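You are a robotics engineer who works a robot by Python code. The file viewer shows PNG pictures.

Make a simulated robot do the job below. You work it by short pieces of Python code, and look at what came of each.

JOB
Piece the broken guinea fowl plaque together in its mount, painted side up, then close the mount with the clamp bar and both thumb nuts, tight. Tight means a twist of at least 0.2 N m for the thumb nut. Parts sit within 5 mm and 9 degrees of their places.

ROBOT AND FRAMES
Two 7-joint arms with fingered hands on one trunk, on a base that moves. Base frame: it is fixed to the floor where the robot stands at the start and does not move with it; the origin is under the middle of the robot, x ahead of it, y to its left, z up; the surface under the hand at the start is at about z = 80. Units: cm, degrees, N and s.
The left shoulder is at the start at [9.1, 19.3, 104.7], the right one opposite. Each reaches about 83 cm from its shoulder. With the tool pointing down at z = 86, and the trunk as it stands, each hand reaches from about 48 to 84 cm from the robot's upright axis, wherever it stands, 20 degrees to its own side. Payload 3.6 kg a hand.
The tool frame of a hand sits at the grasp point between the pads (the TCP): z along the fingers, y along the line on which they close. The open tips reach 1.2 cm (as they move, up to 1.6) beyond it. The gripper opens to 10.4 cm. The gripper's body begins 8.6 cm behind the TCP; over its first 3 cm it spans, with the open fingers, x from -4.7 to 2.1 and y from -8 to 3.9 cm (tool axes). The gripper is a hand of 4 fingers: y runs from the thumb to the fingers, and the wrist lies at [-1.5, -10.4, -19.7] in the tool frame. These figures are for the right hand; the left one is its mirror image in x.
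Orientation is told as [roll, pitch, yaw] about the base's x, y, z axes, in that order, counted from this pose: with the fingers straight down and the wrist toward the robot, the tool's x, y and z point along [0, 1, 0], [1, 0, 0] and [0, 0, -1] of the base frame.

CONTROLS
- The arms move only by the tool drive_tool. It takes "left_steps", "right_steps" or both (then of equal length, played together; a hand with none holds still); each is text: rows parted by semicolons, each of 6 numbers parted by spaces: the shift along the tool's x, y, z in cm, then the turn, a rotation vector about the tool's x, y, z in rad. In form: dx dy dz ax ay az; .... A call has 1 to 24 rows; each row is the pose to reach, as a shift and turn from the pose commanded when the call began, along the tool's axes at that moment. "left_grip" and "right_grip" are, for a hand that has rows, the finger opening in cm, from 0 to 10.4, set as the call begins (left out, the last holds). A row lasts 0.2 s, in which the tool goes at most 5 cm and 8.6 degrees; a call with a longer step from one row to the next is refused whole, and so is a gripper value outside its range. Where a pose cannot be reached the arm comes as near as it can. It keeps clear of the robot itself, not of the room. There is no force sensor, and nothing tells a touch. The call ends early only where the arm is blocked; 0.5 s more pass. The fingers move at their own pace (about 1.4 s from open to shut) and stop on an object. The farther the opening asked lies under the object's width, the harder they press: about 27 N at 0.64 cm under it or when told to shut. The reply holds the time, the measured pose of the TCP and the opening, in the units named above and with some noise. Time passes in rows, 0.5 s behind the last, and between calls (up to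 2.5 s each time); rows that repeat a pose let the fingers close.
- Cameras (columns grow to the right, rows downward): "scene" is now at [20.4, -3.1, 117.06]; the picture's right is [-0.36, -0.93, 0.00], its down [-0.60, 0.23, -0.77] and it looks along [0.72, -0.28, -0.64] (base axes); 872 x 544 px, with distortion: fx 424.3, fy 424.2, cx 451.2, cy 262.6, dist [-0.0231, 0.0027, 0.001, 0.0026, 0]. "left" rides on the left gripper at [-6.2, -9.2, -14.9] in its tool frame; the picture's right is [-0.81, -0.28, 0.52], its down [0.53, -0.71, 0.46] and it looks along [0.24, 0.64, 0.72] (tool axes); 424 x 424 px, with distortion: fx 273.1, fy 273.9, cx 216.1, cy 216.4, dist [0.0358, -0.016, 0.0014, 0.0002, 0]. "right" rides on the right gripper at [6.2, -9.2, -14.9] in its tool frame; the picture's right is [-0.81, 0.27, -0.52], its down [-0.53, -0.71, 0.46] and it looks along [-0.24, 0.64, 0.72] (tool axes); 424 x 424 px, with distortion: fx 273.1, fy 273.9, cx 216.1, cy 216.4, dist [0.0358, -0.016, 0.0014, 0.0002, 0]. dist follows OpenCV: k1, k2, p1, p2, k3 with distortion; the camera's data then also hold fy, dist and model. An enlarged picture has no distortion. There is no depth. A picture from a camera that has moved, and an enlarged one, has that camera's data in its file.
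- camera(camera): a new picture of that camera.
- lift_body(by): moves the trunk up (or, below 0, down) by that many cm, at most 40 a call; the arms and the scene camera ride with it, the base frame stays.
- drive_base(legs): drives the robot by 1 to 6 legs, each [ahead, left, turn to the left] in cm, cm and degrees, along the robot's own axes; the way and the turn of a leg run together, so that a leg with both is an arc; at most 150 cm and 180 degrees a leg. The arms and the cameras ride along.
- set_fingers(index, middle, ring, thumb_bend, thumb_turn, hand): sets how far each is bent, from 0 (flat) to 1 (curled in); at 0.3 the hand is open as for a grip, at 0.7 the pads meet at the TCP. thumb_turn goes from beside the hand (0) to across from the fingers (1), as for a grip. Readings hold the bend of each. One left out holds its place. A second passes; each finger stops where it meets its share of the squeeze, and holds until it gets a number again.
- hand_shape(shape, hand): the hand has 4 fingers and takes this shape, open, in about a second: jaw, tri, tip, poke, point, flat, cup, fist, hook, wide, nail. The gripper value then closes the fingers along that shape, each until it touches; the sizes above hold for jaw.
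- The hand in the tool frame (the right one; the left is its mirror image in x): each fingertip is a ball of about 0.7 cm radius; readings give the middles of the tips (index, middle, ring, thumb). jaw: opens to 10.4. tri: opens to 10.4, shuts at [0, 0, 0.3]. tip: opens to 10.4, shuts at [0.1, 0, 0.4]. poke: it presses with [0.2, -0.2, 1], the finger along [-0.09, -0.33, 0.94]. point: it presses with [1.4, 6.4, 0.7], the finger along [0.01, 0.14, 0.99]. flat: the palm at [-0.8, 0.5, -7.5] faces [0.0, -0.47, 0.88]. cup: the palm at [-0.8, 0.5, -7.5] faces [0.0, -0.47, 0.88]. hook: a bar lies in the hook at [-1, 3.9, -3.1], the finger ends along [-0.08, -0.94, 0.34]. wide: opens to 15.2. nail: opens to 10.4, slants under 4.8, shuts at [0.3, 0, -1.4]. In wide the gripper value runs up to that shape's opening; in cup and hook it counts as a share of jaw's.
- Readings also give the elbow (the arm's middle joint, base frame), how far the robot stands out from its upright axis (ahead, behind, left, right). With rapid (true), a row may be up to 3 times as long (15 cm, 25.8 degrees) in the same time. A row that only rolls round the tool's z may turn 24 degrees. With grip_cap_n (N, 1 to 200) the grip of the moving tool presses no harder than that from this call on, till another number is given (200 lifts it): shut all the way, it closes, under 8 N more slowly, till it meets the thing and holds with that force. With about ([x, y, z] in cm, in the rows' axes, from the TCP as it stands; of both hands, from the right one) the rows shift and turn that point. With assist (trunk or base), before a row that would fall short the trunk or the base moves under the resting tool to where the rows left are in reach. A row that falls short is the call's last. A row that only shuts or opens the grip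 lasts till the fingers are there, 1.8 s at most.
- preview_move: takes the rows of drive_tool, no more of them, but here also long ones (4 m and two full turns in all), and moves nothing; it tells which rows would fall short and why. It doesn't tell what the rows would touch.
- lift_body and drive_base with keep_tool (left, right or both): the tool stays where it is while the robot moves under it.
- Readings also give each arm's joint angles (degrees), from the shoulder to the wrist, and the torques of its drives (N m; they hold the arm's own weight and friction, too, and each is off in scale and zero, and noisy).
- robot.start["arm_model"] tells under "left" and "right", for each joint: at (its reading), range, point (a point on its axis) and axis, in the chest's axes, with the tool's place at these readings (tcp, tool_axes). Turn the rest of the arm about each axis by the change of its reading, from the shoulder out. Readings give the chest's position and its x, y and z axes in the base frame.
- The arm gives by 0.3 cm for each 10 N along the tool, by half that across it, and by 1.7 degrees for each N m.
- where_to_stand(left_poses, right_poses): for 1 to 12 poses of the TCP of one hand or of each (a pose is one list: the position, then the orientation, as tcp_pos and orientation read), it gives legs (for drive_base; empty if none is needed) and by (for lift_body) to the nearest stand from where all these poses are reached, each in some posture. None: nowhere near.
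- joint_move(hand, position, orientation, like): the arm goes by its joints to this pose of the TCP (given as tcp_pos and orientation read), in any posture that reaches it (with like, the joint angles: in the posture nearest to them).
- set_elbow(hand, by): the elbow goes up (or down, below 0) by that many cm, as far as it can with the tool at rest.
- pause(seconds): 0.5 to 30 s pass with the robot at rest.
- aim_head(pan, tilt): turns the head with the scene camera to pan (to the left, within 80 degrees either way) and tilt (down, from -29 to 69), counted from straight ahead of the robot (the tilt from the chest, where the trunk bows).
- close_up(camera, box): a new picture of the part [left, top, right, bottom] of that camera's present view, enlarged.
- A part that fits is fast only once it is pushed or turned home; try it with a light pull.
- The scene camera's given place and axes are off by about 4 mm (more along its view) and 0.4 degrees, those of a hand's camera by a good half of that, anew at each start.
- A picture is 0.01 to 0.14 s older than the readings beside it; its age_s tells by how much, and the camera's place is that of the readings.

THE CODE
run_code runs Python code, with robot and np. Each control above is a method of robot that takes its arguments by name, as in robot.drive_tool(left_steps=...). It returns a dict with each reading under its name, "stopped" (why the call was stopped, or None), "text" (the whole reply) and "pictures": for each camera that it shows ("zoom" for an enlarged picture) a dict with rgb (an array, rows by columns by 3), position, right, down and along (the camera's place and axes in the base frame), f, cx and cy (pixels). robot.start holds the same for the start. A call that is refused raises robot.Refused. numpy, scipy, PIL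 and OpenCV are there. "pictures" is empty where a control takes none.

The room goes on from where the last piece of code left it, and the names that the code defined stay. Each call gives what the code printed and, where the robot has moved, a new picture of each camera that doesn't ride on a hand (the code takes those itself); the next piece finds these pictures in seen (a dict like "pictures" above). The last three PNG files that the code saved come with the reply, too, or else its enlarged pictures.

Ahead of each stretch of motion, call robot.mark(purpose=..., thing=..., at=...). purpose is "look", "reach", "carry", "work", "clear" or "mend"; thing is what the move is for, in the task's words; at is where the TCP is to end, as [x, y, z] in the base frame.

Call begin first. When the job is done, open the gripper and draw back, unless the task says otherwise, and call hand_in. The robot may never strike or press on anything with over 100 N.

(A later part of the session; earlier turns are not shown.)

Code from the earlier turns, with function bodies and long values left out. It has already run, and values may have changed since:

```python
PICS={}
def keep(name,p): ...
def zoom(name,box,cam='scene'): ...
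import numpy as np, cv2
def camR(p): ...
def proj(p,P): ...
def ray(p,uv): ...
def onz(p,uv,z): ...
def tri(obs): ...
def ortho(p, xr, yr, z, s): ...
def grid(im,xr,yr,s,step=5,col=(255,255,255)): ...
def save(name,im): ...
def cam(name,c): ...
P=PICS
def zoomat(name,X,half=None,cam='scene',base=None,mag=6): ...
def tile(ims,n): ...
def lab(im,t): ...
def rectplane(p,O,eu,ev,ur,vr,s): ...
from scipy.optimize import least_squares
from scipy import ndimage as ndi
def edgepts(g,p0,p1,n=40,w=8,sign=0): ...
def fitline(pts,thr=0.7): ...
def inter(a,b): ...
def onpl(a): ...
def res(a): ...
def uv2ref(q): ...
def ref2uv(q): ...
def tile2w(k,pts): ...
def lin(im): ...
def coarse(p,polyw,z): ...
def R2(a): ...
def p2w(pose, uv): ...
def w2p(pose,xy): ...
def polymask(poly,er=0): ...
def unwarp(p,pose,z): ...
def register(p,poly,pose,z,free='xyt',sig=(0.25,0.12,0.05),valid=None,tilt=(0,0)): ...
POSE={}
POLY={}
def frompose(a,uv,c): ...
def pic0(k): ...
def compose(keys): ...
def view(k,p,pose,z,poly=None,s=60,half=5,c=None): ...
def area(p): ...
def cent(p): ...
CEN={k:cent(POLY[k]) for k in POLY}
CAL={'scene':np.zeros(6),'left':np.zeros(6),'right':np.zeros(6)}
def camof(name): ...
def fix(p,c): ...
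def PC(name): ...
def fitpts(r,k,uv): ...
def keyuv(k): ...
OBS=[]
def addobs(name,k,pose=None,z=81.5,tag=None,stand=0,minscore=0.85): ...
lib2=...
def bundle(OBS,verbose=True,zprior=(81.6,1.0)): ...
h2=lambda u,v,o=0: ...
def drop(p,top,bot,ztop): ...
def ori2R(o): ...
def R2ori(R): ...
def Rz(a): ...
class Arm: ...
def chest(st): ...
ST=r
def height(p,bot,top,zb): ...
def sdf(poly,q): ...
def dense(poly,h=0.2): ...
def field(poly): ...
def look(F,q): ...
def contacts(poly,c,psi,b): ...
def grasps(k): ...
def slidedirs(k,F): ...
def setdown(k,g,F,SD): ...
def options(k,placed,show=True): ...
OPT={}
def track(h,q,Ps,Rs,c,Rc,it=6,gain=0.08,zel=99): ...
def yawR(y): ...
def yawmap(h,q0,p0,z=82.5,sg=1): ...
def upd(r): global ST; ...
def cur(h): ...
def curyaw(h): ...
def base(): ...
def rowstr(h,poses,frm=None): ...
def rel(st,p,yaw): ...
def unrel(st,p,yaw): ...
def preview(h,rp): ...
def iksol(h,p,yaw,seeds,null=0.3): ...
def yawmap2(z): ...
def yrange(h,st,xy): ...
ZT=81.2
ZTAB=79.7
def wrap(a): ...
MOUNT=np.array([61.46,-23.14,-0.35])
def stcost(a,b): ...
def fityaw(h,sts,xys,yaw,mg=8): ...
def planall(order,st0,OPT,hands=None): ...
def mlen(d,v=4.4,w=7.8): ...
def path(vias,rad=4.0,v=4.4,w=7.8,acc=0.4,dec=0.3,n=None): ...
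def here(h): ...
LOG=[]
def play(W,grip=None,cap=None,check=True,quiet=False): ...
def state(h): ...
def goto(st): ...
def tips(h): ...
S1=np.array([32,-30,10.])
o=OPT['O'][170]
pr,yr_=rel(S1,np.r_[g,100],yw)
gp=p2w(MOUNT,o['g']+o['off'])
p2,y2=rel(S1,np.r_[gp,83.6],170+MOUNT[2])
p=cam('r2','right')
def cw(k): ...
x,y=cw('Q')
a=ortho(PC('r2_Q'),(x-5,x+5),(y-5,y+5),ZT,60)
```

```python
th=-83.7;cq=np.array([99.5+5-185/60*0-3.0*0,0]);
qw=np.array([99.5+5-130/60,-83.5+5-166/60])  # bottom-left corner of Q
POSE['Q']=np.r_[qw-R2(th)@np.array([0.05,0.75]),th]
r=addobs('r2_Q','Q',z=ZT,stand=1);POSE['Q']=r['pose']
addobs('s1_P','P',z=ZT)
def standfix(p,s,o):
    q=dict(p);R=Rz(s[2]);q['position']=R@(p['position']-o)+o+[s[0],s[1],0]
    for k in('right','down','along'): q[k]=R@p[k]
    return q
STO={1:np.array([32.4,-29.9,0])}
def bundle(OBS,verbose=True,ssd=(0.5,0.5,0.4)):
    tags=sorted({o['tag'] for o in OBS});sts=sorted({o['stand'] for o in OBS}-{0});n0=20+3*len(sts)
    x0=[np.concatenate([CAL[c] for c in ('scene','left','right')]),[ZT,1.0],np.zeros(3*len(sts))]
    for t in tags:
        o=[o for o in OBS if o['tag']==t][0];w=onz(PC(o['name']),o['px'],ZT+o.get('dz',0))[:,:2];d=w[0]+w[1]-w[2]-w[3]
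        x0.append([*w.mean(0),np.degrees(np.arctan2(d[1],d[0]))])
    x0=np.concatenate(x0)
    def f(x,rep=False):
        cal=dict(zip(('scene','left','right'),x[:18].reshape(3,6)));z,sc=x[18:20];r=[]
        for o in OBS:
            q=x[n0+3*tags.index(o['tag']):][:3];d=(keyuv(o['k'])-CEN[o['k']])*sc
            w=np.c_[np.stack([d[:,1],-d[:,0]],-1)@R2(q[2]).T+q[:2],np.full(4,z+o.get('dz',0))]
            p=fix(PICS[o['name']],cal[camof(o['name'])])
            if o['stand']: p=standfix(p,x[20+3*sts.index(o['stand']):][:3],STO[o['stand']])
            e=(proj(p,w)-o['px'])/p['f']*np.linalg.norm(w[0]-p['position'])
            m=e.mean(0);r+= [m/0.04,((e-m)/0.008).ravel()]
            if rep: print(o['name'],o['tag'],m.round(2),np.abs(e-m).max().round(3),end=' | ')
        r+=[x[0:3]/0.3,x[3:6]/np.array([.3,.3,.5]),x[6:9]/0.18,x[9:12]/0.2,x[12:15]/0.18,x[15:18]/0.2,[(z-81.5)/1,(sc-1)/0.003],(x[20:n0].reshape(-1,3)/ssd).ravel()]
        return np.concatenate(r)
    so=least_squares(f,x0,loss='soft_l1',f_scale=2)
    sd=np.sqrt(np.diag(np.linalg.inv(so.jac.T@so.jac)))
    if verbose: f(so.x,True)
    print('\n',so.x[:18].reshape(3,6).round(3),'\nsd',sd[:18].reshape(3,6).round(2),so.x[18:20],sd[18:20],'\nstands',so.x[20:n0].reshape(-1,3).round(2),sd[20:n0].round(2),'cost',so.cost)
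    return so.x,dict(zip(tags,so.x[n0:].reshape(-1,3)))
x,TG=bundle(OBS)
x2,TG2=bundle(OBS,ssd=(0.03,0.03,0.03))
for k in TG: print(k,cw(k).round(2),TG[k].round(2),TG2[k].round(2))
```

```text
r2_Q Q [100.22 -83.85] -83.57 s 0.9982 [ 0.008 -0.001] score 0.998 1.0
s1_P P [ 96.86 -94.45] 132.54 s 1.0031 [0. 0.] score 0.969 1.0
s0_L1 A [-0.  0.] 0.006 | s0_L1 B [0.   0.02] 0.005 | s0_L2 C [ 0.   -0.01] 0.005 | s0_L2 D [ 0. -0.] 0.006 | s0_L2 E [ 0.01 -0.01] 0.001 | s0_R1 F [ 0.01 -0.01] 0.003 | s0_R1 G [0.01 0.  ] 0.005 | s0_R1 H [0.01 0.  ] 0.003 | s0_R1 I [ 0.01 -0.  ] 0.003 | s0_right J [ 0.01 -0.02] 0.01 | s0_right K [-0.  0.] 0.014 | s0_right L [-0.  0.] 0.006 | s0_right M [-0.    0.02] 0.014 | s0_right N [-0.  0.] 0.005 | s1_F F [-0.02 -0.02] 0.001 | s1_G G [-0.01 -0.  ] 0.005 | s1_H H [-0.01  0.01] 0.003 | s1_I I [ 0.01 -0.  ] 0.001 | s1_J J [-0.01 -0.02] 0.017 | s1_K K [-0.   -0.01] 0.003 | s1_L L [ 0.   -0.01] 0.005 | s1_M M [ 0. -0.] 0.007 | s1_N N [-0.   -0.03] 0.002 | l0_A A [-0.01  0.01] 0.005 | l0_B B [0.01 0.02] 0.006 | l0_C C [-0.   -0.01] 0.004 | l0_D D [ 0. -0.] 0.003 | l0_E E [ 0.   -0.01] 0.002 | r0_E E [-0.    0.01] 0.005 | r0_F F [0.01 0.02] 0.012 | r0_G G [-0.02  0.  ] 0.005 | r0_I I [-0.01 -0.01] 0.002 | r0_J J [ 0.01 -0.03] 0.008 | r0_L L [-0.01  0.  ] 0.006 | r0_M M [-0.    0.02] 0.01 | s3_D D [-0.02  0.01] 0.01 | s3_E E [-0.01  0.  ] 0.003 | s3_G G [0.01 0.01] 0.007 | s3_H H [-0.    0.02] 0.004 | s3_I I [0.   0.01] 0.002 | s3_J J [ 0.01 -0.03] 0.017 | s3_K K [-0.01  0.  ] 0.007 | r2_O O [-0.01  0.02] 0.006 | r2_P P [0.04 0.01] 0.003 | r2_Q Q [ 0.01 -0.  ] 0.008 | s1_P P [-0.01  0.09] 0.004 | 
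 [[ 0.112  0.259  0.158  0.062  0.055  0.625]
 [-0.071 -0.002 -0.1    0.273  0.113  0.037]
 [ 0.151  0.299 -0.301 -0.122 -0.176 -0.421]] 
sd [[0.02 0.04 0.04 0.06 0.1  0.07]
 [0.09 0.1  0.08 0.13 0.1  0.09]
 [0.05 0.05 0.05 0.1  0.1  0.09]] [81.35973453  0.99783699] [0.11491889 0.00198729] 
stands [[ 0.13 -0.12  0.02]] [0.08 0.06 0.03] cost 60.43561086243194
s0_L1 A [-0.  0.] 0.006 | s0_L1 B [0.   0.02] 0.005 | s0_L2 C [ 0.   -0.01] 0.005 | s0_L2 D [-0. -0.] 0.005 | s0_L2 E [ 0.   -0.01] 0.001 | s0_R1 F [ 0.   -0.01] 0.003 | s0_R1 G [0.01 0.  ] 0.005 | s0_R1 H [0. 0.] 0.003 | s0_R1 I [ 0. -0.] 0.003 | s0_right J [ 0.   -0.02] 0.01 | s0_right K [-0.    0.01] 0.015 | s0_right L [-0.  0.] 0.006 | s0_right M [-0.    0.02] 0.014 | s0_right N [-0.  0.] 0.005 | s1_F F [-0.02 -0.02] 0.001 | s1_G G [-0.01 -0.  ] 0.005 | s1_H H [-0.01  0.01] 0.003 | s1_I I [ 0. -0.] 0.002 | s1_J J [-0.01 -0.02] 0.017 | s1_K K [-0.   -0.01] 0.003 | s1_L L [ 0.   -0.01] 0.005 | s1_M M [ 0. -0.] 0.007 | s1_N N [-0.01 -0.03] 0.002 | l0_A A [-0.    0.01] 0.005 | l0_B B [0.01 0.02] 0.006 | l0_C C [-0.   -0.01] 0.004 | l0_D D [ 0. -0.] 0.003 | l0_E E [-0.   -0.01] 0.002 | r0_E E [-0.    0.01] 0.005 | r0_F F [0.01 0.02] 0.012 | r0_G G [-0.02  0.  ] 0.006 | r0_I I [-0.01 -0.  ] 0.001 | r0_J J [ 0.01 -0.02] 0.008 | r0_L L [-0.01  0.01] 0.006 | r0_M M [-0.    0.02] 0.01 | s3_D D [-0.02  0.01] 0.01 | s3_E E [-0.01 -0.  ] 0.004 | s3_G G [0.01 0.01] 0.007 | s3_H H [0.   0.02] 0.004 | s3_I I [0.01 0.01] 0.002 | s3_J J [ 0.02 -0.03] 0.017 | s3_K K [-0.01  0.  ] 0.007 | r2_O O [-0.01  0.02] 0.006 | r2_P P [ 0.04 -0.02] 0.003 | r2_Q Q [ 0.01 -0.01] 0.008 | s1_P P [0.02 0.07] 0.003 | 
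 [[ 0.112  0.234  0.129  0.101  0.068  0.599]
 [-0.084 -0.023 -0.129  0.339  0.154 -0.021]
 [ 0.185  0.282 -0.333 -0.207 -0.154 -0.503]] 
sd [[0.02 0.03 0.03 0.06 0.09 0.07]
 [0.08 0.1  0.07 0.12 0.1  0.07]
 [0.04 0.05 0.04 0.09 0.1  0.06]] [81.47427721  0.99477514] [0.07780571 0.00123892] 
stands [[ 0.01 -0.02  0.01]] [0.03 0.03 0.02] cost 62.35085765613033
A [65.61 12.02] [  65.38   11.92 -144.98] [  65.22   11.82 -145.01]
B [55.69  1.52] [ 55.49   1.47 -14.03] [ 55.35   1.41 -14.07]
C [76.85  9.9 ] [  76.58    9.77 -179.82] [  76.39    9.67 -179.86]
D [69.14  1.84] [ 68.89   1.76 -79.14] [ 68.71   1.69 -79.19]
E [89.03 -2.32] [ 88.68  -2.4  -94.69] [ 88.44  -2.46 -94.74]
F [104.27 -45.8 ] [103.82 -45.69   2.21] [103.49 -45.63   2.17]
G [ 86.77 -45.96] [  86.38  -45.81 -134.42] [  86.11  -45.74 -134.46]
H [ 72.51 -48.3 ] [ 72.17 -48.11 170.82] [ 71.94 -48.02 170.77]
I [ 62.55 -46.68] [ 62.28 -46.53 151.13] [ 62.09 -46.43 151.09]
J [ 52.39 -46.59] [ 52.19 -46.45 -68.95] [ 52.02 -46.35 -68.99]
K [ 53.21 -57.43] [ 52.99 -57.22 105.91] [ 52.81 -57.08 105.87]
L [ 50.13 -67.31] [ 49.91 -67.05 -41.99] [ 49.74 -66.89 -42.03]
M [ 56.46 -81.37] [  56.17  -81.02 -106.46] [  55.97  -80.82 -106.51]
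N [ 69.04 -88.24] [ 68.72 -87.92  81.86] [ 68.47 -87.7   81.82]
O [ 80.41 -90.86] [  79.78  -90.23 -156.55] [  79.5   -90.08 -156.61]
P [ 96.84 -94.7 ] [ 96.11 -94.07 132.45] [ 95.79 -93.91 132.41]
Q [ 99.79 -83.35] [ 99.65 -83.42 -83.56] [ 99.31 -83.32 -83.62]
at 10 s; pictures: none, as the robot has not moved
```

```python
x,TG=bundle(OBS,False,ssd=(0.05,0.05,0.04))
def adopt(x,TG,skip=''):
    global ZT,SC,ZTAB
    for i,c in enumerate(('scene','left','right')): CAL[c]=x[6*i:6*i+6].copy()
    ZT,SC=x[18:20];ZTAB=ZT-1.5
    for k in TG:
        if k in POSE and k not in skip: POSE[k]=np.r_[TG[k][:2]-R2(TG[k][2])@np.array([CEN[k][1],-CEN[k][0]])*SC,TG[k][2]]
lib2=lib2.replace("-uv[...,0]],-1)@R2(pose[2]).T+np.array(pose[:2])","-uv[...,0]],-1)@R2(pose[2]).T*SC+np.array(pose[:2])").replace("@R2(pose[2]);return","@R2(pose[2])/SC;return").replace("pose[2],z,1.0,tilt","pose[2],z,SC,tilt").replace("t=x[:2]-R2(x[2])@np.array([c[1],-c[0]])","t=x[:2]-R2(x[2])@np.array([c[1],-c[0]])*SC")
exec(lib2);open('lib2.py','w').write(lib2)
adopt(x,TG)
lib9=r'''
def archpts(r,vc,n=40):
    an=np.linspace(0,np.pi,n+2)[1:-1];vs=np.arange(0.8,13,0.7)
    pt=np.concatenate([np.c_[np.full(len(vs),r),vs],np.c_[r*np.cos(an),vc+r*np.sin(an)],np.c_[np.full(len(vs),-r),vs]])
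    nr=np.concatenate([np.tile([1.,0],(len(vs),1)),np.c_[np.cos(an),np.sin(an)],np.tile([-1.,0],(len(vs),1))]);return pt,nr
def mountmodel(m,p,inner=True):
    # m: x,y,th,zb,hr,ri,ro,vc,vbeige ; true cm
    out=[];pose=m[:3];W=lambda q:np.stack([q[:,1],-q[:,0]],-1)@R2(m[2]).T
    for r,sg in ((m[6],1),(m[5],-1))[:2 if inner else 1]:
        pt,nr=archpts(r,m[7]);w=W(pt)+m[:2];n=W(nr)*sg;face=((p['position'][:2]-w)*n).sum(1)>0
        out.append(np.c_[w,np.where(face,m[3],m[3]+m[4]),n])
    us=np.arange(-10,10.1,0.8);out.append(np.c_[W(np.c_[us,np.full(len(us),m[8])])+m[:2],np.full(len(us),m[3]),W(np.tile([0,-1.],(len(us),1)))])
    for sg in(-1,1):
        us=sg*np.arange(10.9,11.9,0.2);w=W(np.c_[us,0*us])+m[:2];n=W(np.tile([0,-1.],(len(us),1)));face=((p['position'][:2]-w)*n).sum(1)>0
        out.append(np.c_[w,np.where(face,m[3],m[3]+m[4]),n])
    return np.concatenate(out)
def fitmount(pics,m0,free=(0,1,2),inner=True,w=0.5,verbose=True):
    m=np.array(m0,float);free=list(free)
    for it,ww in enumerate((w,0.25,0.15)):
        data=[]
        for p in pics:
            M=mountmodel(m,p,inner);ts=np.arange(-ww-0.1,ww+0.101,0.01);n3=np.c_[M[:,3:],0*M[:,0]];t3=np.c_[-M[:,4],M[:,3],0*M[:,0]]
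            img=np.sqrt(p['rgb'].astype(np.float32));v=0
            for dt in(-.15,0,.15):
                uv=proj(p,M[:,None,:3]+ts[None,:,None]*n3[:,None]+dt*t3[:,None])
                v=v+np.stack([ndi.map_coordinates(img[...,k],[uv[...,1],uv[...,0]],order=1) for k in range(3)],-1)/3
            ins=((uv>2)&(uv<np.array(img.shape[1::-1])-3)).all((1,2))
            gr=np.linalg.norm(ndi.gaussian_filter1d(v,3,axis=1,order=1),axis=2)[:,10:-10];i=gr.argmax(1);ok=ins&(gr.max(1)>0.1)&(i>0)&(i<gr.shape[1]-1)
            data.append((p,ok,proj(p,M[:,:3]+ts[i+10][:,None]*n3)))
        def f(v):
            mm=m.copy();mm[free]=v;r=[]
            for p,ok,uv in data:
                M=mountmodel(mm,p,inner)[ok];d=ray(p,uv[ok]) if ok.any() else np.zeros((0,3));X=p['position']+d*((M[:,2]-p['position'][2])/d[:,2])[:,None];r.append(((X[:,:2]-M[:,:2])*M[:,3:]).sum(1))
            return np.concatenate(r)
        so=least_squares(f,m[free],loss='cauchy',f_scale=0.03);m[free]=so.x
    if verbose: print('mount',m.round(3),'n',len(so.fun),'med',np.median(np.abs(so.fun)).round(3))
    return m
'''
open('lib9.py','w').write(lib9);exec(lib9)
zoom('s3_m',[130,40,580,420])
MM=np.array([61.15,-23.05,-0.35,82.05,0.9,10.62,12.12,13.45,-0.1])
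for names_ in (['s3_m'],['s0_mount'],['r0_mount'],['l0_mount']): fitmount([PC(n) for n in names_],MM)
MM=fitmount([PC(n) for n in ['s3_m','s0_mount','r0_mount','l0_mount','s1_mL','s1_mR','s1_mT','s1_mTL','s1_mTR','r0_mR','r0_mT','l0_mL']],MM,free=range(9))
print(ZT,SC)
```

```text
[[ 0.113  0.236  0.132  0.094  0.058  0.598]
 [-0.084 -0.021 -0.126  0.324  0.142 -0.016]
 [ 0.18   0.283 -0.329 -0.186 -0.16  -0.495]] 
sd [[0.02 0.04 0.04 0.06 0.09 0.07]
 [0.08 0.1  0.07 0.13 0.1  0.08]
 [0.05 0.05 0.05 0.09 0.1  0.07]] [81.46187936  0.99533954] [0.08647538 0.00145774] 
stands [[ 0.02 -0.04  0.01]] [0.04 0.04 0.03] cost 62.01057032077728
mount [ 61.073 -22.997  -0.536  82.05    0.9    10.62   12.12   13.45   -0.1  ] n 185 med 0.021
mount [ 61.086 -23.023  -0.663  82.05    0.9    10.62   12.12   13.45   -0.1  ] n 177 med 0.043
mount [ 61.036 -23.07   -0.405  82.05    0.9    10.62   12.12   13.45   -0.1  ] n 159 med 0.039
mount [ 61.061 -23.082  -0.689  82.05    0.9    10.62   12.12   13.45   -0.1  ] n 94 med 0.038
mount [ 61.114 -23.034  -0.541  82.076   0.888  10.535  12.121  13.386  -0.142] n 1037 med 0.017
81.46187936429712 0.9953395423889404
at 10 s; pictures: 105_zoom.png
```

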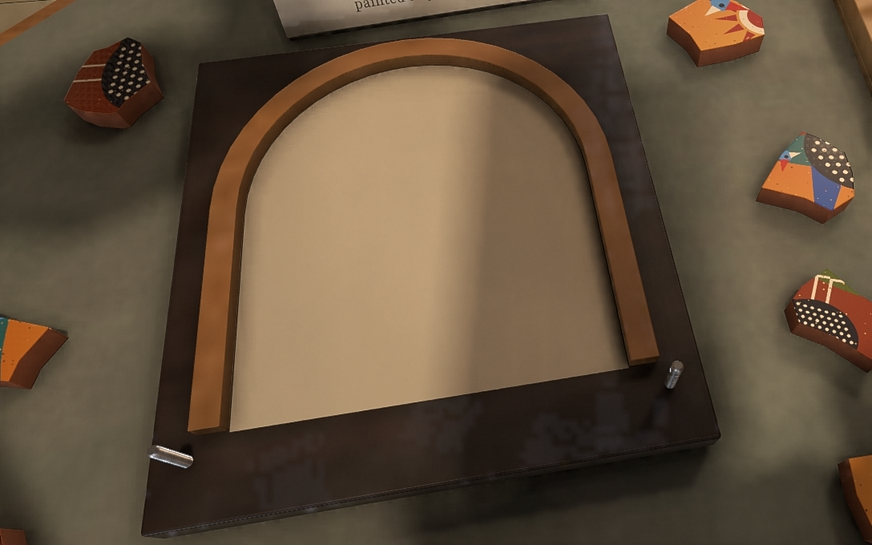

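```python
MOUNT=np.array([61.06,-23.03,-0.54]);ZB=82.07;ZM=ZB+1.5
print('leaf',tri([(PC('s0'),np.array([801.5,77])),(PC('r2'),np.array([248.5,392]))]))
print('leaf base',onz(PC('s0'),[(773,100),(739,85)],83.2).round(1),'leaf2 tip',height(PC('s1'),(455,124),(426,99),83.2))
o=OPT['O'][170];g=p2w(POSE['O'],o['g']);yw=170+POSE['O'][2];print(g,yw)
b=base();pl_,yl_=unrel(b,(42,38,102),-10)
robot.mark(purpose="reach",thing="top shard of the plaque",at=[float(g[0]),float(g[1]),81.7])
WL=path([here('left'),np.r_[pl_,yl_]]);WR=path([here('right'),[*g,88,yw],[*g,81.72,yw]],n=len(WL))
play({'left':WL,'right':WR},grip={'right':7.2})
state('right');print(tips('right').round(2))
p=cam('r3','right');save('a',cv2.resize(p['rgb'],None,fx=2,fy=2,interpolation=cv2.INTER_CUBIC))
```

```text
leaf (array([  79.18018426, -101.95041278,   90.74862221]), [array([0.5, 0.1]), array([-0. , -1.2])])
leaf base [[  86.1 -107.3   83.2]
 [  96.9 -108.9   83.2]] leaf2 tip (array([  97. , -109.5,   83.2]), np.float64(90.5))
[ 79.48865104 -89.92170403] 13.402753618358105
t=12.4 left rows 10 at [67.4, 14.65, 102.08] [0.0, 0.3, -0.2] err [ 0.05 -0.07  0.08  0.  ] open 10.35
t=12.4 right rows 10 at [79.71, -90.01, 81.5] [0.0, 0.0, 13.5] err [ 0.22 -0.09 -0.22  0.1 ] open 7.37
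{'tcp_pos': [79.71, -90.01, 81.5], 'orientation': [0.0, 0.0, 13.5], 'opening': 7.37, 'bend': [0.42, 0.43, 0.95, 0.41, 0.99], 'fingertips': [[0.92, 4.36, 0.39], [-0.88, 4.24, 0.41], [-2.52, -0.68, -5.5], [0.02, -4.26, 0.27]], 'joint angles': [97.0, 104.6, -78.8, 68.6, 132.8, -51.4, -54.0], 'joint torques': [2.75, 8.91, 6.78, -0.92, 0.35, 0.29, 0.1], 'elbow': [46.13, -78.34, 106.95]} base [32.46, -29.89, 9.8] chest [39.87, -28.68, 105.33] t 12.4
[[ 83.73 -88.1   81.11]
 [ 84.04 -89.88  81.09]
 [ 79.64 -92.62  87.  ]
 [ 75.56 -90.99  81.23]]
at 12 s; pictures: scene, a.png
```

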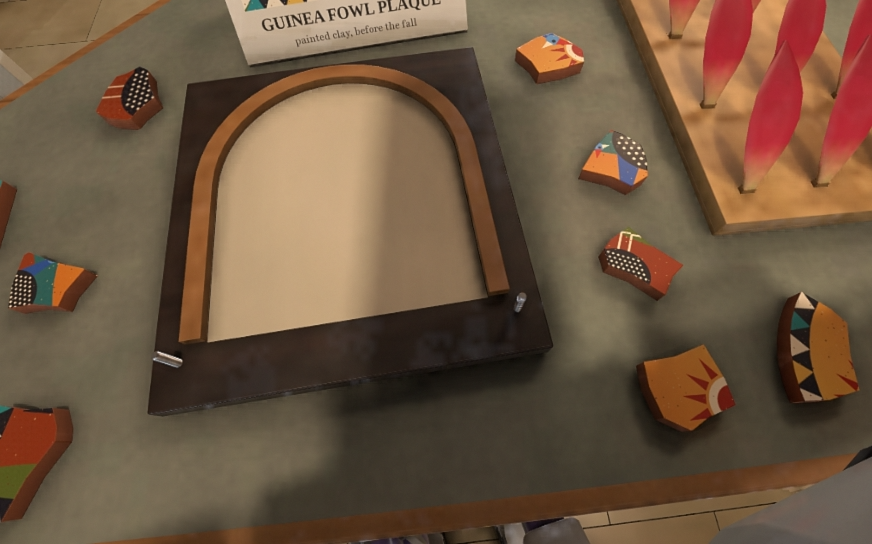

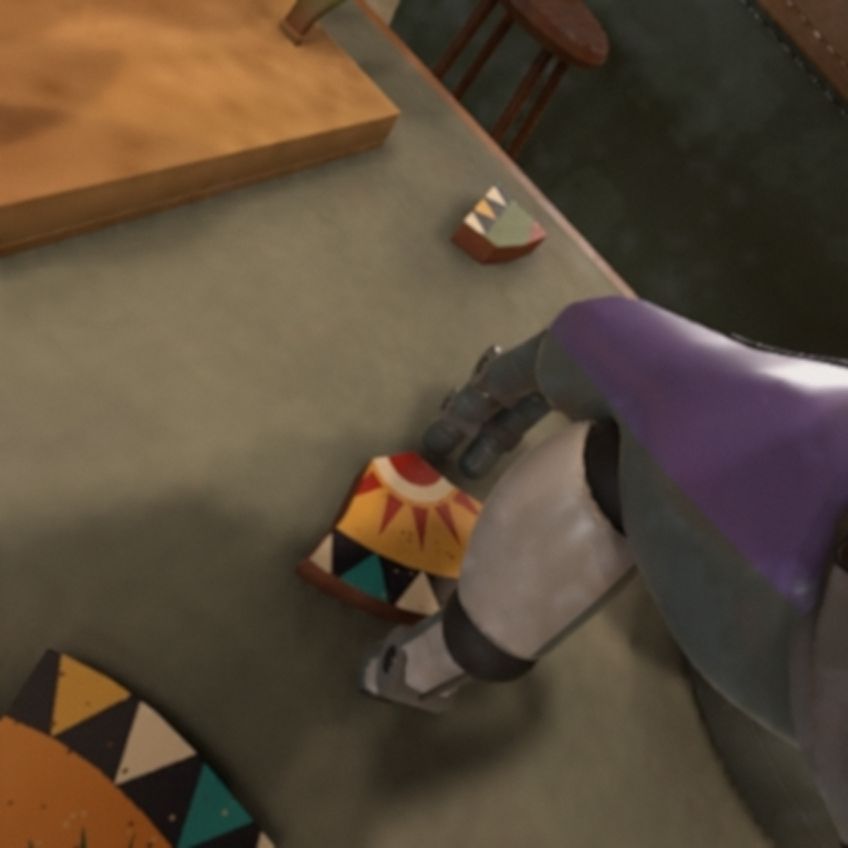

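```python
def handmask(h,p,full):
    """valid pixels of picture p (a zoom or full picture of hand h); full = a full picture from the same pose"""
    m=np.ones((424,424),np.uint8)
    poly=np.array([(424,140),(290,140),(262,165),(262,205),(240,232),(224,265),(220,295),(205,306),(178,322),(165,370),(200,400),(260,424),(424,424)])
    if h=='left': poly=np.c_[432-poly[:,0],poly[:,1]];poly[poly[:,0]==8,0]=0
    cv2.fillPoly(m,[poly.astype(np.int32)],0)
    pos,R=cur(h);T=np.array(ST[h+'_fingertips']);sx=1 if h=='right' else -1
    for i,kn in ((0,(0.9*sx,5.0,-5)),(1,(-1.1*sx,5.0,-5)),(3,(0.3*sx,-5.5,-4))):
        mid=(T[i]+kn)/2+[0,0.6*np.sign(kn[1]),0.3]
        for a,b_,r0,r1 in((T[i],mid,0.85,1.2),(mid,np.array(kn),1.2,1.3)):
            for t in np.linspace(0,1,8):
                w=pos+R@(a+(b_-a)*t);uv=proj(full,w);cv2.circle(m,(int(uv[0]),int(uv[1])),int((r0+(r1-r0)*t)*273/np.linalg.norm(w-full['position']))+1,0,-1)
    if p is full: return m>0
    H,W=p['rgb'].shape[:2];gg=np.stack(np.meshgrid(np.arange(0,W,4),np.arange(0,H,4)),-1).reshape(-1,2)
    uv=proj(full,p['position']+ray(p,gg)*20).reshape(len(range(0,H,4)),-1,2).astype(np.float32)
    return cv2.resize(cv2.remap(m,uv[...,0],uv[...,1],0),(W,H),interpolation=0)>0
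NP=[0]
def handsee(h,k,pose,z,free='xyt',show=None,sig=(0.3,0.15,0.06)):
    NP[0]+=1;n=f'{h[0]}_{NP[0]}';cam(n+'f',h);full=PC(n+'f');zoomat(n,[*p2w(pose,CEN[k]),z],cam=h,base=full,mag=2.6);p=PC(n);v=handmask(h,p,full)
    r=register(p,POLY[k],pose,z,valid=v,sig=sig)
    if r is None: print('not seen');return None
    if free!='xyt': r=register(p,POLY[k],r['pose'],z,free=free,valid=v,sig=(0.05,))
    r['cen']=p2w(r['pose'],CEN[k]);r['name']=n;r['valid']=v
    print(f"{h} cam {k}: cen {r['cen'].round(2)} th {r['pose'][2]:.2f} z {r['z']:.2f} tilt {np.degrees(r['tilt']).round(1)} score {r['score']:.3f} seen {r['frac']:.2f}")
    if show:
        im=p['rgb'].copy();im[~v]=im[~v]*0.6;cv2.polylines(im,[np.round(proj(p,fitpts(r,k,POLY[k]))*16).astype(np.int32)],True,(0,255,0),1,cv2.LINE_AA,4)
        save(show,cv2.resize(im,None,fx=1.4,fy=1.4,interpolation=cv2.INTER_CUBIC))
    return r
r0=handsee('right','O',POSE['O'],ZT,free='xytzab');print(cw('O'))
robot.mark(purpose="reach",thing="top shard of the plaque",at=[float(g[0]),float(g[1]),81.3])
play({'right':np.array([[*g,81.33,yw]]*2)},grip={'right':0},cap=10,check=False)
state('right');print(tips('right').round(2))
r1=handsee('right','O',POSE['O'],ZT,free='xytzab',show='a')
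```

```text
right cam O: cen [ 79.65 -90.11] th -156.26 z 81.40 tilt [0.8 0.2] score 0.940 seen 0.58
[ 79.54929636 -90.11189456]
t=13.3 right rows 2 at [79.4, -89.88, 81.52] [0.0, 0.0, 13.5] err [-0.09  0.04  0.19  0.1 ] open 5.58
{'tcp_pos': [79.4, -89.88, 81.52], 'orientation': [0.0, 0.0, 13.5], 'opening': 5.58, 'bend': [0.48, 0.5, 0.95, 0.48, 1.0], 'fingertips': [[0.93, 3.46, 0.44], [-0.88, 3.18, 0.41], [-2.52, -0.68, -5.5], [0.03, -3.6, 0.33]], 'joint angles': [97.0, 105.1, -79.2, 69.2, 133.1, -51.0, -54.1], 'joint torques': [3.4, 8.8, 6.57, -1.51, 0.41, 0.26, 0.05], 'elbow': [45.87, -78.67, 107.29]} base [32.46, -29.89, 9.8] chest [39.87, -28.68, 105.33] t 13.3
[[ 82.55 -88.17  81.08]
 [ 82.7  -89.99  81.11]
 [ 79.33 -92.49  87.02]
 [ 75.89 -90.69  81.19]]
right cam O: cen [ 79.33 -90.28] th -156.34 z 81.42 tilt [0.3 0.5] score 0.938 seen 0.54
at 13 s; pictures: scene, a.png
```

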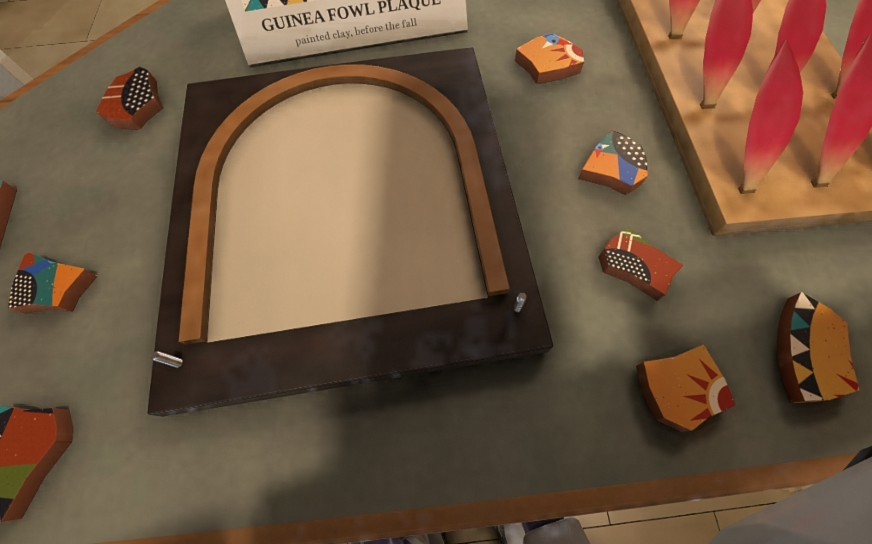

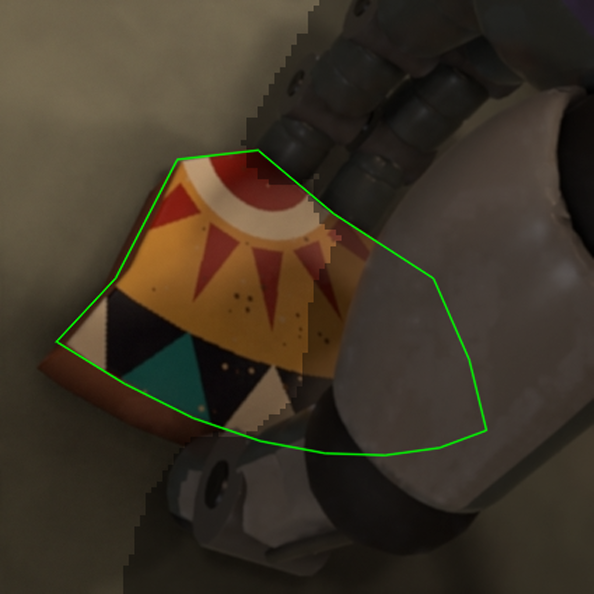

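```python
T=tips('right')[[0,1,3]];print(sdf(POLY['O'],w2p(r1['pose'],T)).round(2),w2p(r1['pose'],T).round(2))
for i in range(3):
    r=robot.camera(camera='right');print(r['text'],r['pictures']['right']['position'])
print(LOG[-1]['text'][-400:])
```

```text
[0.93 0.9  0.82] [[-0.26 17.61]
 [-2.   18.21]
 [ 0.1  24.76]]
taken [ 69.04 -86.14  96.4 ]
taken [ 69.04 -86.14  96.4 ]
taken [ 69.04 -86.14  96.4 ]
0.41, 0.26, 0.05]
right_elbow: [45.87, -78.67, 107.29]
right joints allow a turn about the tool's z of: [30.0, -40.0]
trunk travel left (down, up): [-26.8, 26.8]
robot x, y, heading: [32.46, -29.89, 9.8]
stands out: [50.0, 28.9, 56.8, 74.7]
chest position: [39.87, -28.68, 105.33]
chest axes: [[0.7994, 0.1391, -0.5845], [-0.1715, 0.9852, 0.0], [0.5758, 0.1002, 0.8114]]
head pan, tilt: [-20.1, 65.9]
at 13 s; pictures: none, as the robot has not moved
```

```python
def inhand(h,r):
    p,R=cur(h);y=curyaw(h);return dict(d=R2(-y)@(r['pose'][:2]-p[:2]),th=r['pose'][2]-y,dz=r['z']-p[2])
def heldpose(h,ih,at=None):
    w=here(h) if at is None else at;return np.r_[w[:2]+R2(w[3])@ih['d'],ih['th']+w[3]],w[2]+ih['dz']
def handfor(ih,pose,ztop,near):
    y=pose[2]-ih['th'];y+=360*np.round((near-y)/360);return np.r_[pose[:2]-R2(y)@ih['d'],ztop-ih['dz'],y]
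IH=inhand('right',r1);print(IH)
gp=p2w(MOUNT,o['g']+o['off'])
robot.mark(purpose="carry",thing="top shard of the plaque",at=[float(gp[0]),float(gp[1]),83.6])
w=here('right');play({'right':np.array([w+[0,0,0.8,0],w+[0,0,2.2,0]])},check=False)
state('right')
po,z=heldpose('right',IH);r2=handsee('right','O',po,z,free='xytzab',show='a');print(inhand('right',r2))
```

```text
{'d': array([20.67189093,  4.27857929]), 'th': np.float64(-169.8417432614988), 'dz': np.float64(-0.10367164577468202)}
t=14.3 right rows 2 at [79.3, -89.77, 83.57] [0.0, 0.1, 13.5] err [-0.1   0.11 -0.15  0.  ] open 4.61
{'tcp_pos': [79.3, -89.77, 83.57], 'orientation': [0.0, 0.1, 13.5], 'opening': 4.61, 'bend': [0.52, 0.54, 0.98, 0.52, 1.0], 'fingertips': [[0.75, 3.0, 0.46], [-0.89, 2.84, 0.36], [-2.48, -0.7, -6.05], [0.1, -3.31, 0.32]], 'joint angles': [96.4, 106.2, -75.1, 70.0, 130.5, -53.8, -51.4], 'joint torques': [3.31, 9.09, 6.94, -1.37, 0.59, 0.31, -0.02], 'elbow': [45.2, -78.54, 107.97]} base [32.46, -29.89, 9.8] chest [39.88, -28.69, 105.33] t 14.3
right cam O: cen [ 79.12 -90.04] th -157.40 z 83.63 tilt [-0.1  2.7] score 0.929 seen 0.51
{'d': array([20.68451899,  4.04956124]), 'th': np.float64(-170.90395174206333), 'dz': np.float64(0.05796450772471928)}
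at 14 s; pictures: scene, a.png
```

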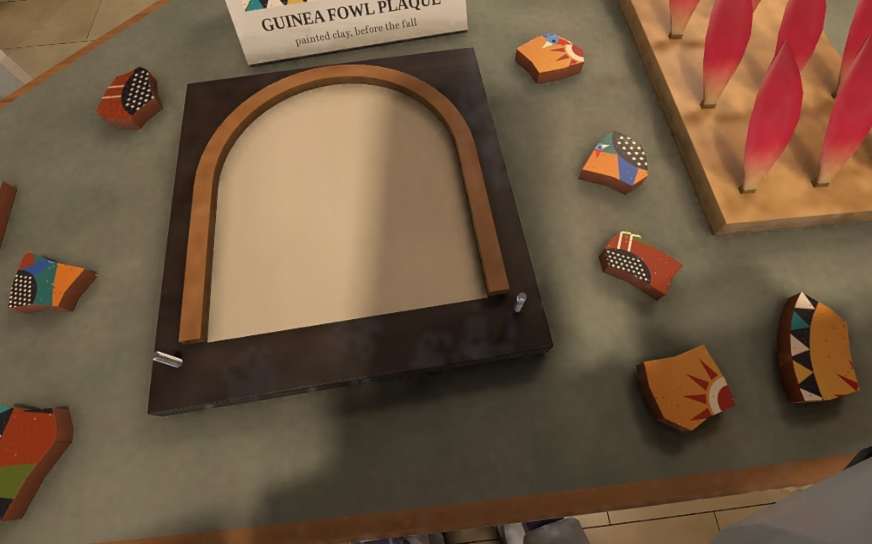

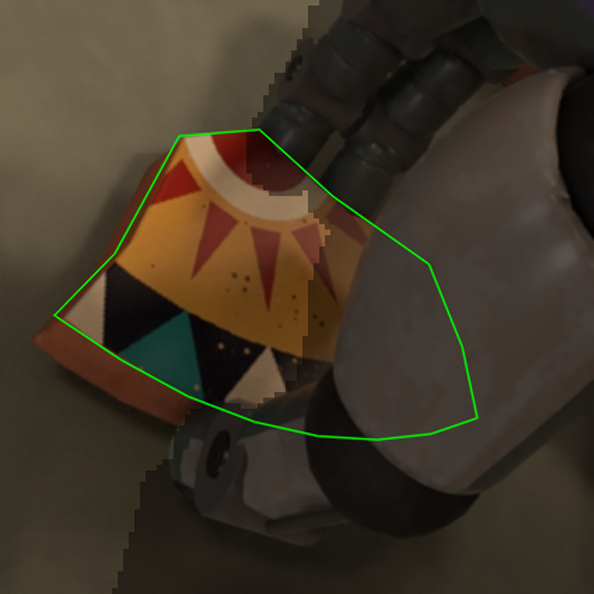

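```python
IH=inhand('right',r2)
def shifted(off): return np.r_[p2w(MOUNT,off),MOUNT[2]]
tgt=handfor(IH,shifted(o['off']),ZM,170);print(tgt)
w=here('right')
W=path([w,[w[0],w[1]+2,98,w[3]+22],[80,-50,98,110],[*tgt[:2],91,tgt[3]-3],tgt+[0,0,2.2,0]],rad=[7,8,3]);print(len(W));print(W.round(0)[::2].tolist())
play({'right':W})
state('right')
po,z=heldpose('right',IH);r2=handsee('right','O',po,z,free='xytzab',show='a');print(inhand('right',r2))
```

```text
[ 79.75287482 -22.26931888  83.51203549 170.36395174]
23
[[79.0, -90.0, 85.0, 16.0], [79.0, -88.0, 93.0, 28.0], [79.0, -83.0, 97.0, 44.0], [80.0, -76.0, 98.0, 60.0], [80.0, -68.0, 98.0, 75.0], [80.0, -60.0, 98.0, 91.0], [80.0, -52.0, 98.0, 106.0], [80.0, -44.0, 97.0, 122.0], [80.0, -37.0, 95.0, 137.0], [80.0, -29.0, 93.0, 153.0], [80.0, -23.0, 90.0, 167.0], [80.0, -22.0, 86.0, 170.0]]
t=19.4 right rows 23 at [80.09, -22.36, 85.95] [0.0, -0.2, 170.5] err [ 0.34 -0.09  0.24  0.14] open 4.55
{'tcp_pos': [80.09, -22.36, 85.95], 'orientation': [0.0, -0.2, 170.5], 'opening': 4.55, 'bend': [0.52, 0.55, 1.0, 0.53, 1.0], 'fingertips': [[0.98, 2.94, 0.43], [-0.84, 2.76, 0.37], [-2.6, -0.34, -6.55], [0.1, -3.31, 0.32]], 'joint angles': [121.8, 15.3, -80.4, 71.5, 120.7, -104.5, -97.9], 'joint torques': [17.6, 0.55, 6.82, 0.99, 0.58, -0.1, 0.1], 'elbow': [76.26, -47.4, 102.34]} base [32.46, -29.89, 9.8] chest [39.89, -28.66, 105.31] t 19.4
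right cam O: cen [ 79.88 -25.16] th 85.88 z 85.89 tilt [-4.6 -9.3] score 0.851 seen 0.91
{'d': array([-3.1603005 , 23.94756096]), 'th': np.float64(-84.61660131479623), 'dz': np.float64(-0.05822151560363409)}
at 19 s; pictures: scene, a.png
```

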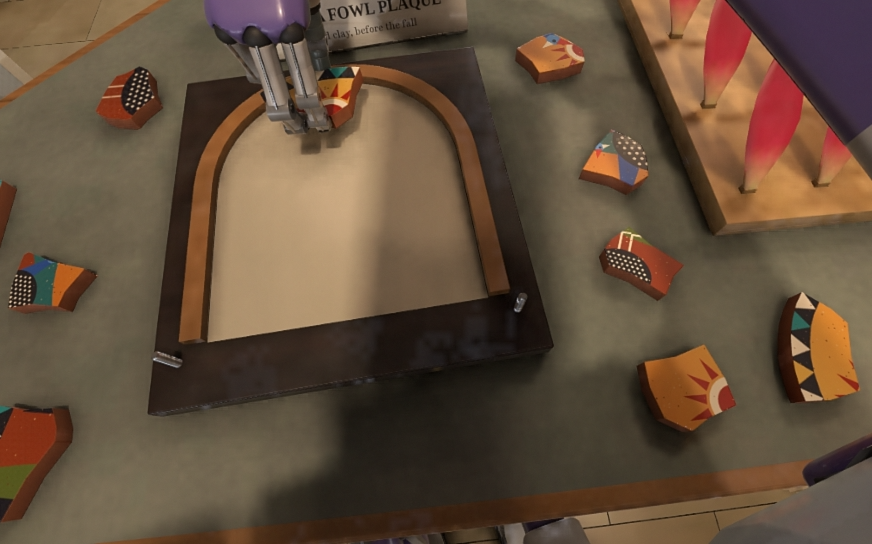

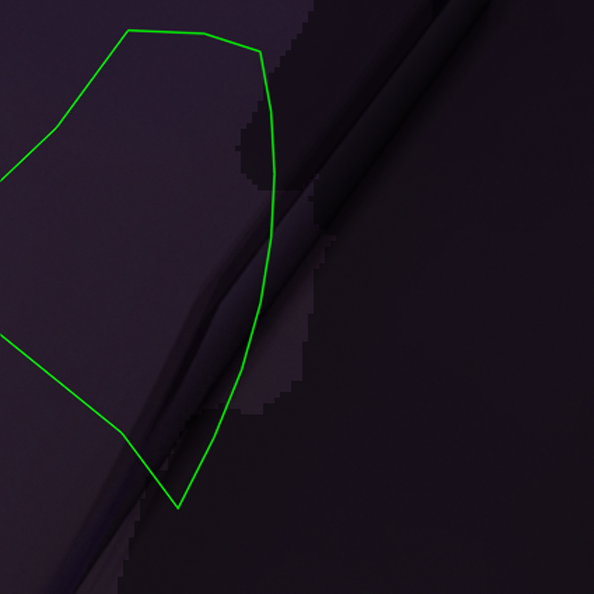

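```python
def hand_capsules(h):
    pos,R=cur(h);T=np.array(ST[h+'_fingertips']);sx=1 if h=='right' else -1;C=[]
    for i,kn in ((0,(0.9*sx,4.6,-6.5)),(1,(-1.1*sx,4.6,-6.5)),(3,(0.3*sx,-5.2,-4.5))):
        kn=np.array(kn);mid=T[i]+(kn-T[i])*0.4+[0,0.9*np.sign(kn[1]),0.5]
        C+=[(T[i],mid,0.85,1.15),(mid,kn,1.15,1.25)]
    C+=[(np.array([0.3*sx,-5.2,-4.5]),np.array([-0.5*sx,-5,-10]),1.6,2.4),(T[2],np.array([-2.8*sx,3,-6]),1,1.2),(np.array([-1.2*sx,2,-9]),np.array([-1.2*sx,-4,-12]),3.8,4.2),(np.array([-1.2*sx,-4,-12]),np.array([-1.5*sx,-10.4,-19.7]),4.2,4.2)]
    out=[(pos+R@a,pos+R@b,r0,r1) for a,b,r0,r1 in C];out.append((pos+R@np.array([-1.5*sx,-10.4,-19.7]),np.array(ST[h+'_elbow']),4.2,5));return out
def scenemask(p):
    m=np.ones(p['rgb'].shape[:2],np.uint8)
    for h in('left','right'):
        for a,b,r0,r1 in hand_capsules(h):
            for t in np.linspace(0,1,12):
                w=a+(b-a)*t;d=(w-p['position'])@p['along']
                if d<3: continue
                uv=proj(p,w)
                if np.abs(uv).max()<2e4: cv2.circle(m,(int(uv[0]),int(uv[1])),int((r0+(r1-r0)*t)*p['f']/d)+1,0,-1)
    return m>0
def scenesee(k,pose,z,free='xyt',show=None,sig=(0.3,0.15,0.06),mag=4,pic=None):
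    if pic is None:
        NP[0]+=1;n=f's_{NP[0]}';cam(n+'f','scene');zoomat(n,[*p2w(pose,CEN[k]),z],base=PC(n+'f'),mag=mag)
    else: n=pic
    p=PC(n);v=scenemask(p);r=register(p,POLY[k],pose,z,valid=v,sig=sig)
    if r is None:
        print('not seen')
        if show: im=p['rgb'].copy();im[~v]=im[~v]*0.6;save(show,im)
        return None
    if free!='xyt': r=register(p,POLY[k],r['pose'],z,free=free,valid=v,sig=(0.05,))
    r['cen']=p2w(r['pose'],CEN[k]);r['name']=n
    print(f"scene {k}: cen {r['cen'].round(2)} th {r['pose'][2]:.2f} z {r['z']:.2f} tilt {np.degrees(r['tilt']).round(1)} score {r['score']:.3f} seen {r['frac']:.2f}")
    if show:
        im=p['rgb'].copy();im[~v]=im[~v]*0.7;cv2.polylines(im,[np.round(proj(p,fitpts(r,k,POLY[k]))*16).astype(np.int32)],True,(0,255,0),1,cv2.LINE_AA,4);save(show,im)
    return r
po,z=heldpose('right',IH);print(p2w(po,CEN['O']),po[2],z,'want',p2w(shifted(o['off']),CEN['O']))
r3=scenesee('O',po,z,show='a')
save('b',cv2.resize(P[r2['name']+'f']['rgb'],None,fx=1.5,fy=1.5))
```

```text
[ 80.35985355 -22.18433243] -0.4039517420633274 86.00796450772472 want [ 80.02314473 -22.09429257]
scene O: cen [ 80.25 -22.18] th -0.56 z 86.01 tilt [0. 0.] score 0.912 seen 0.39
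at 19 s; pictures: a.png, b.png
```

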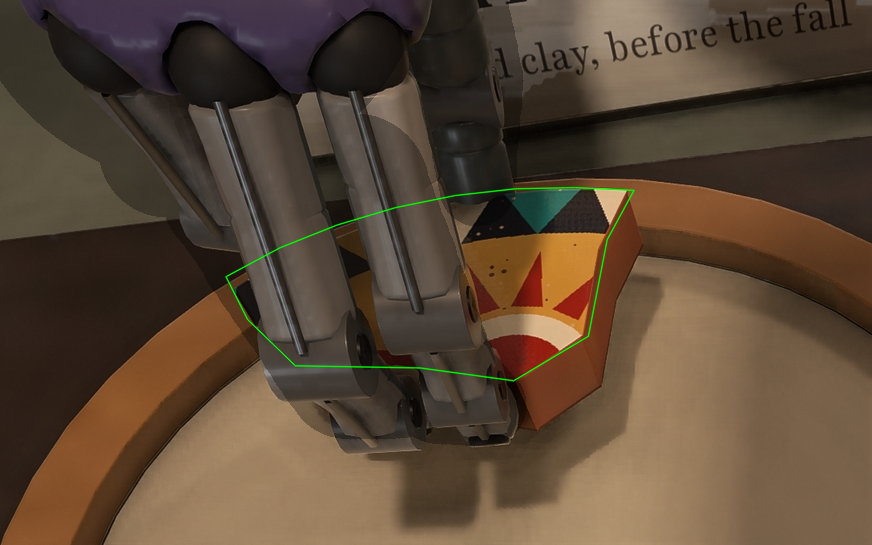

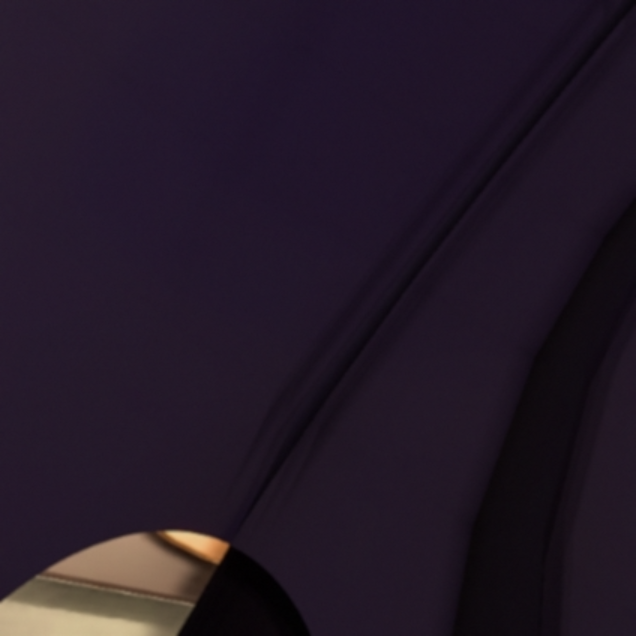

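```python
def zero(h,grip,cap=None,n=1):
    kw={h+'_steps':'; '.join(['0 0 0 0 0 0']*n),h+'_grip':float(grip)}
    if cap: kw['grip_cap_n']=cap
    r=upd(robot.drive_tool(**kw));LOG.append(r);print(f"t={r['time']} {h} grip {grip} ->",r[h+'_opening'],r[h+'_tcp_pos']);return r
W=path([here('right'),tgt+[0,0,-0.03,0]],v=1.5)
play({'right':W},check=False)
state('right')
zero('right',6.1)
print(tips('right').round(2))
r3=scenesee('O',shifted(o['off']),ZM,show='a')
m=fitmount([PC(r3['name'])],MM)
```

```text
t=20.5 right rows 4 at [79.75, -22.32, 83.49] [-0.1, 0.3, 170.0] err [-0.   -0.05  0.01 -0.36] open 4.53
{'tcp_pos': [79.75, -22.32, 83.49], 'orientation': [-0.1, 0.3, 170.0], 'opening': 4.53, 'bend': [0.53, 0.55, 1.0, 0.53, 1.0], 'fingertips': [[0.98, 2.94, 0.43], [-0.84, 2.76, 0.37], [-2.6, -0.34, -6.55], [0.1, -3.31, 0.32]], 'joint angles': [119.3, 15.8, -80.8, 73.2, 118.4, -102.2, -97.9], 'joint torques': [16.19, -1.01, 5.96, 1.03, 0.74, -0.28, 0.03], 'elbow': [75.98, -47.87, 100.76]} base [32.46, -29.89, 9.8] chest [39.87, -28.69, 105.32] t 20.5
t=22.0 right grip 6.1 -> 6.11 [79.71, -22.13, 83.48]
[[ 75.93 -22.37  83.05]
 [ 76.19 -20.66  83.06]
 [ 80.86 -19.7   89.11]
 [ 83.59 -22.8   83.25]]
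scene O: cen [ 79.98 -22.14] th -1.57 z 83.57 tilt [0. 0.] score 0.907 seen 0.49
mount [ 61.054 -23.037  -0.54   82.076   0.888  10.535  12.121  13.386  -0.142] n 44 med 0.011
at 22 s; pictures: scene, a.png
```

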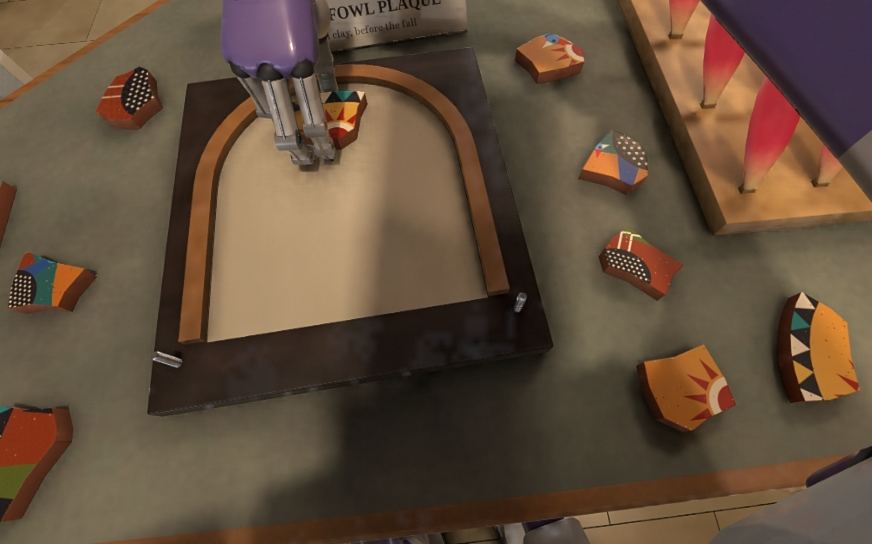

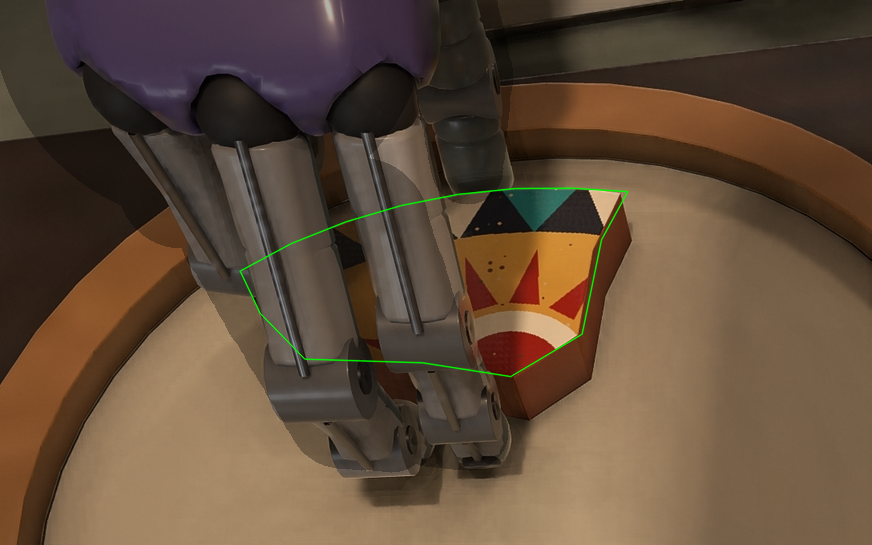

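```python
fin=p2w(MOUNT,CEN['O'])
robot.mark(purpose="work",thing="top shard of the plaque: slide it home against the arch",at=[float(fin[0]),float(fin[1]),84.4])
w=here('right');play({'right':np.array([[w[0],w[1],84.4,w[3]],[w[0],w[1],85.15,w[3]]])},check=False)
c0=r3['cen'];w=here('right')
W=np.array([np.r_[w[:2]+(c0-w[:2])*t,85.1,w[3]] for t in (0.3,0.6,0.9,1,1)])
play({'right':W},grip={'right':1.8},cap=200,check=False);state('right');print(tips('right').round(2))
```

```text
t=22.8 right rows 2 at [79.64, -22.32, 85.16] [0.0, 0.2, 170.1] err [-0.07 -0.19  0.01  0.  ] open 6.11
t=24.3 right rows 5 at [79.93, -22.13, 84.91] [0.0, -0.4, 170.2] err [-0.05  0.01 -0.19  0.1 ] open 1.62
{'tcp_pos': [79.93, -22.13, 84.91], 'orientation': [0.0, -0.4, 170.2], 'opening': 1.62, 'bend': [0.64, 0.64, 0.95, 0.63, 1.0], 'fingertips': [[0.95, 1.52, 0.38], [-0.91, 1.44, 0.41], [-2.51, -0.74, -5.54], [0.01, -1.7, 0.21]], 'joint angles': [121.5, 15.1, -81.3, 71.4, 120.8, -103.5, -98.1], 'joint torques': [17.86, 0.28, 6.16, 0.92, 0.59, -0.2, 0.02], 'elbow': [75.95, -47.5, 101.85]} base [32.46, -29.89, 9.8] chest [39.99, -28.63, 105.06] t 24.3
[[ 78.27 -22.81  84.54]
 [ 78.66 -20.99  84.51]
 [ 81.12 -19.79  90.44]
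 [ 81.6  -22.43  84.69]]
at 24 s; pictures: scene
```

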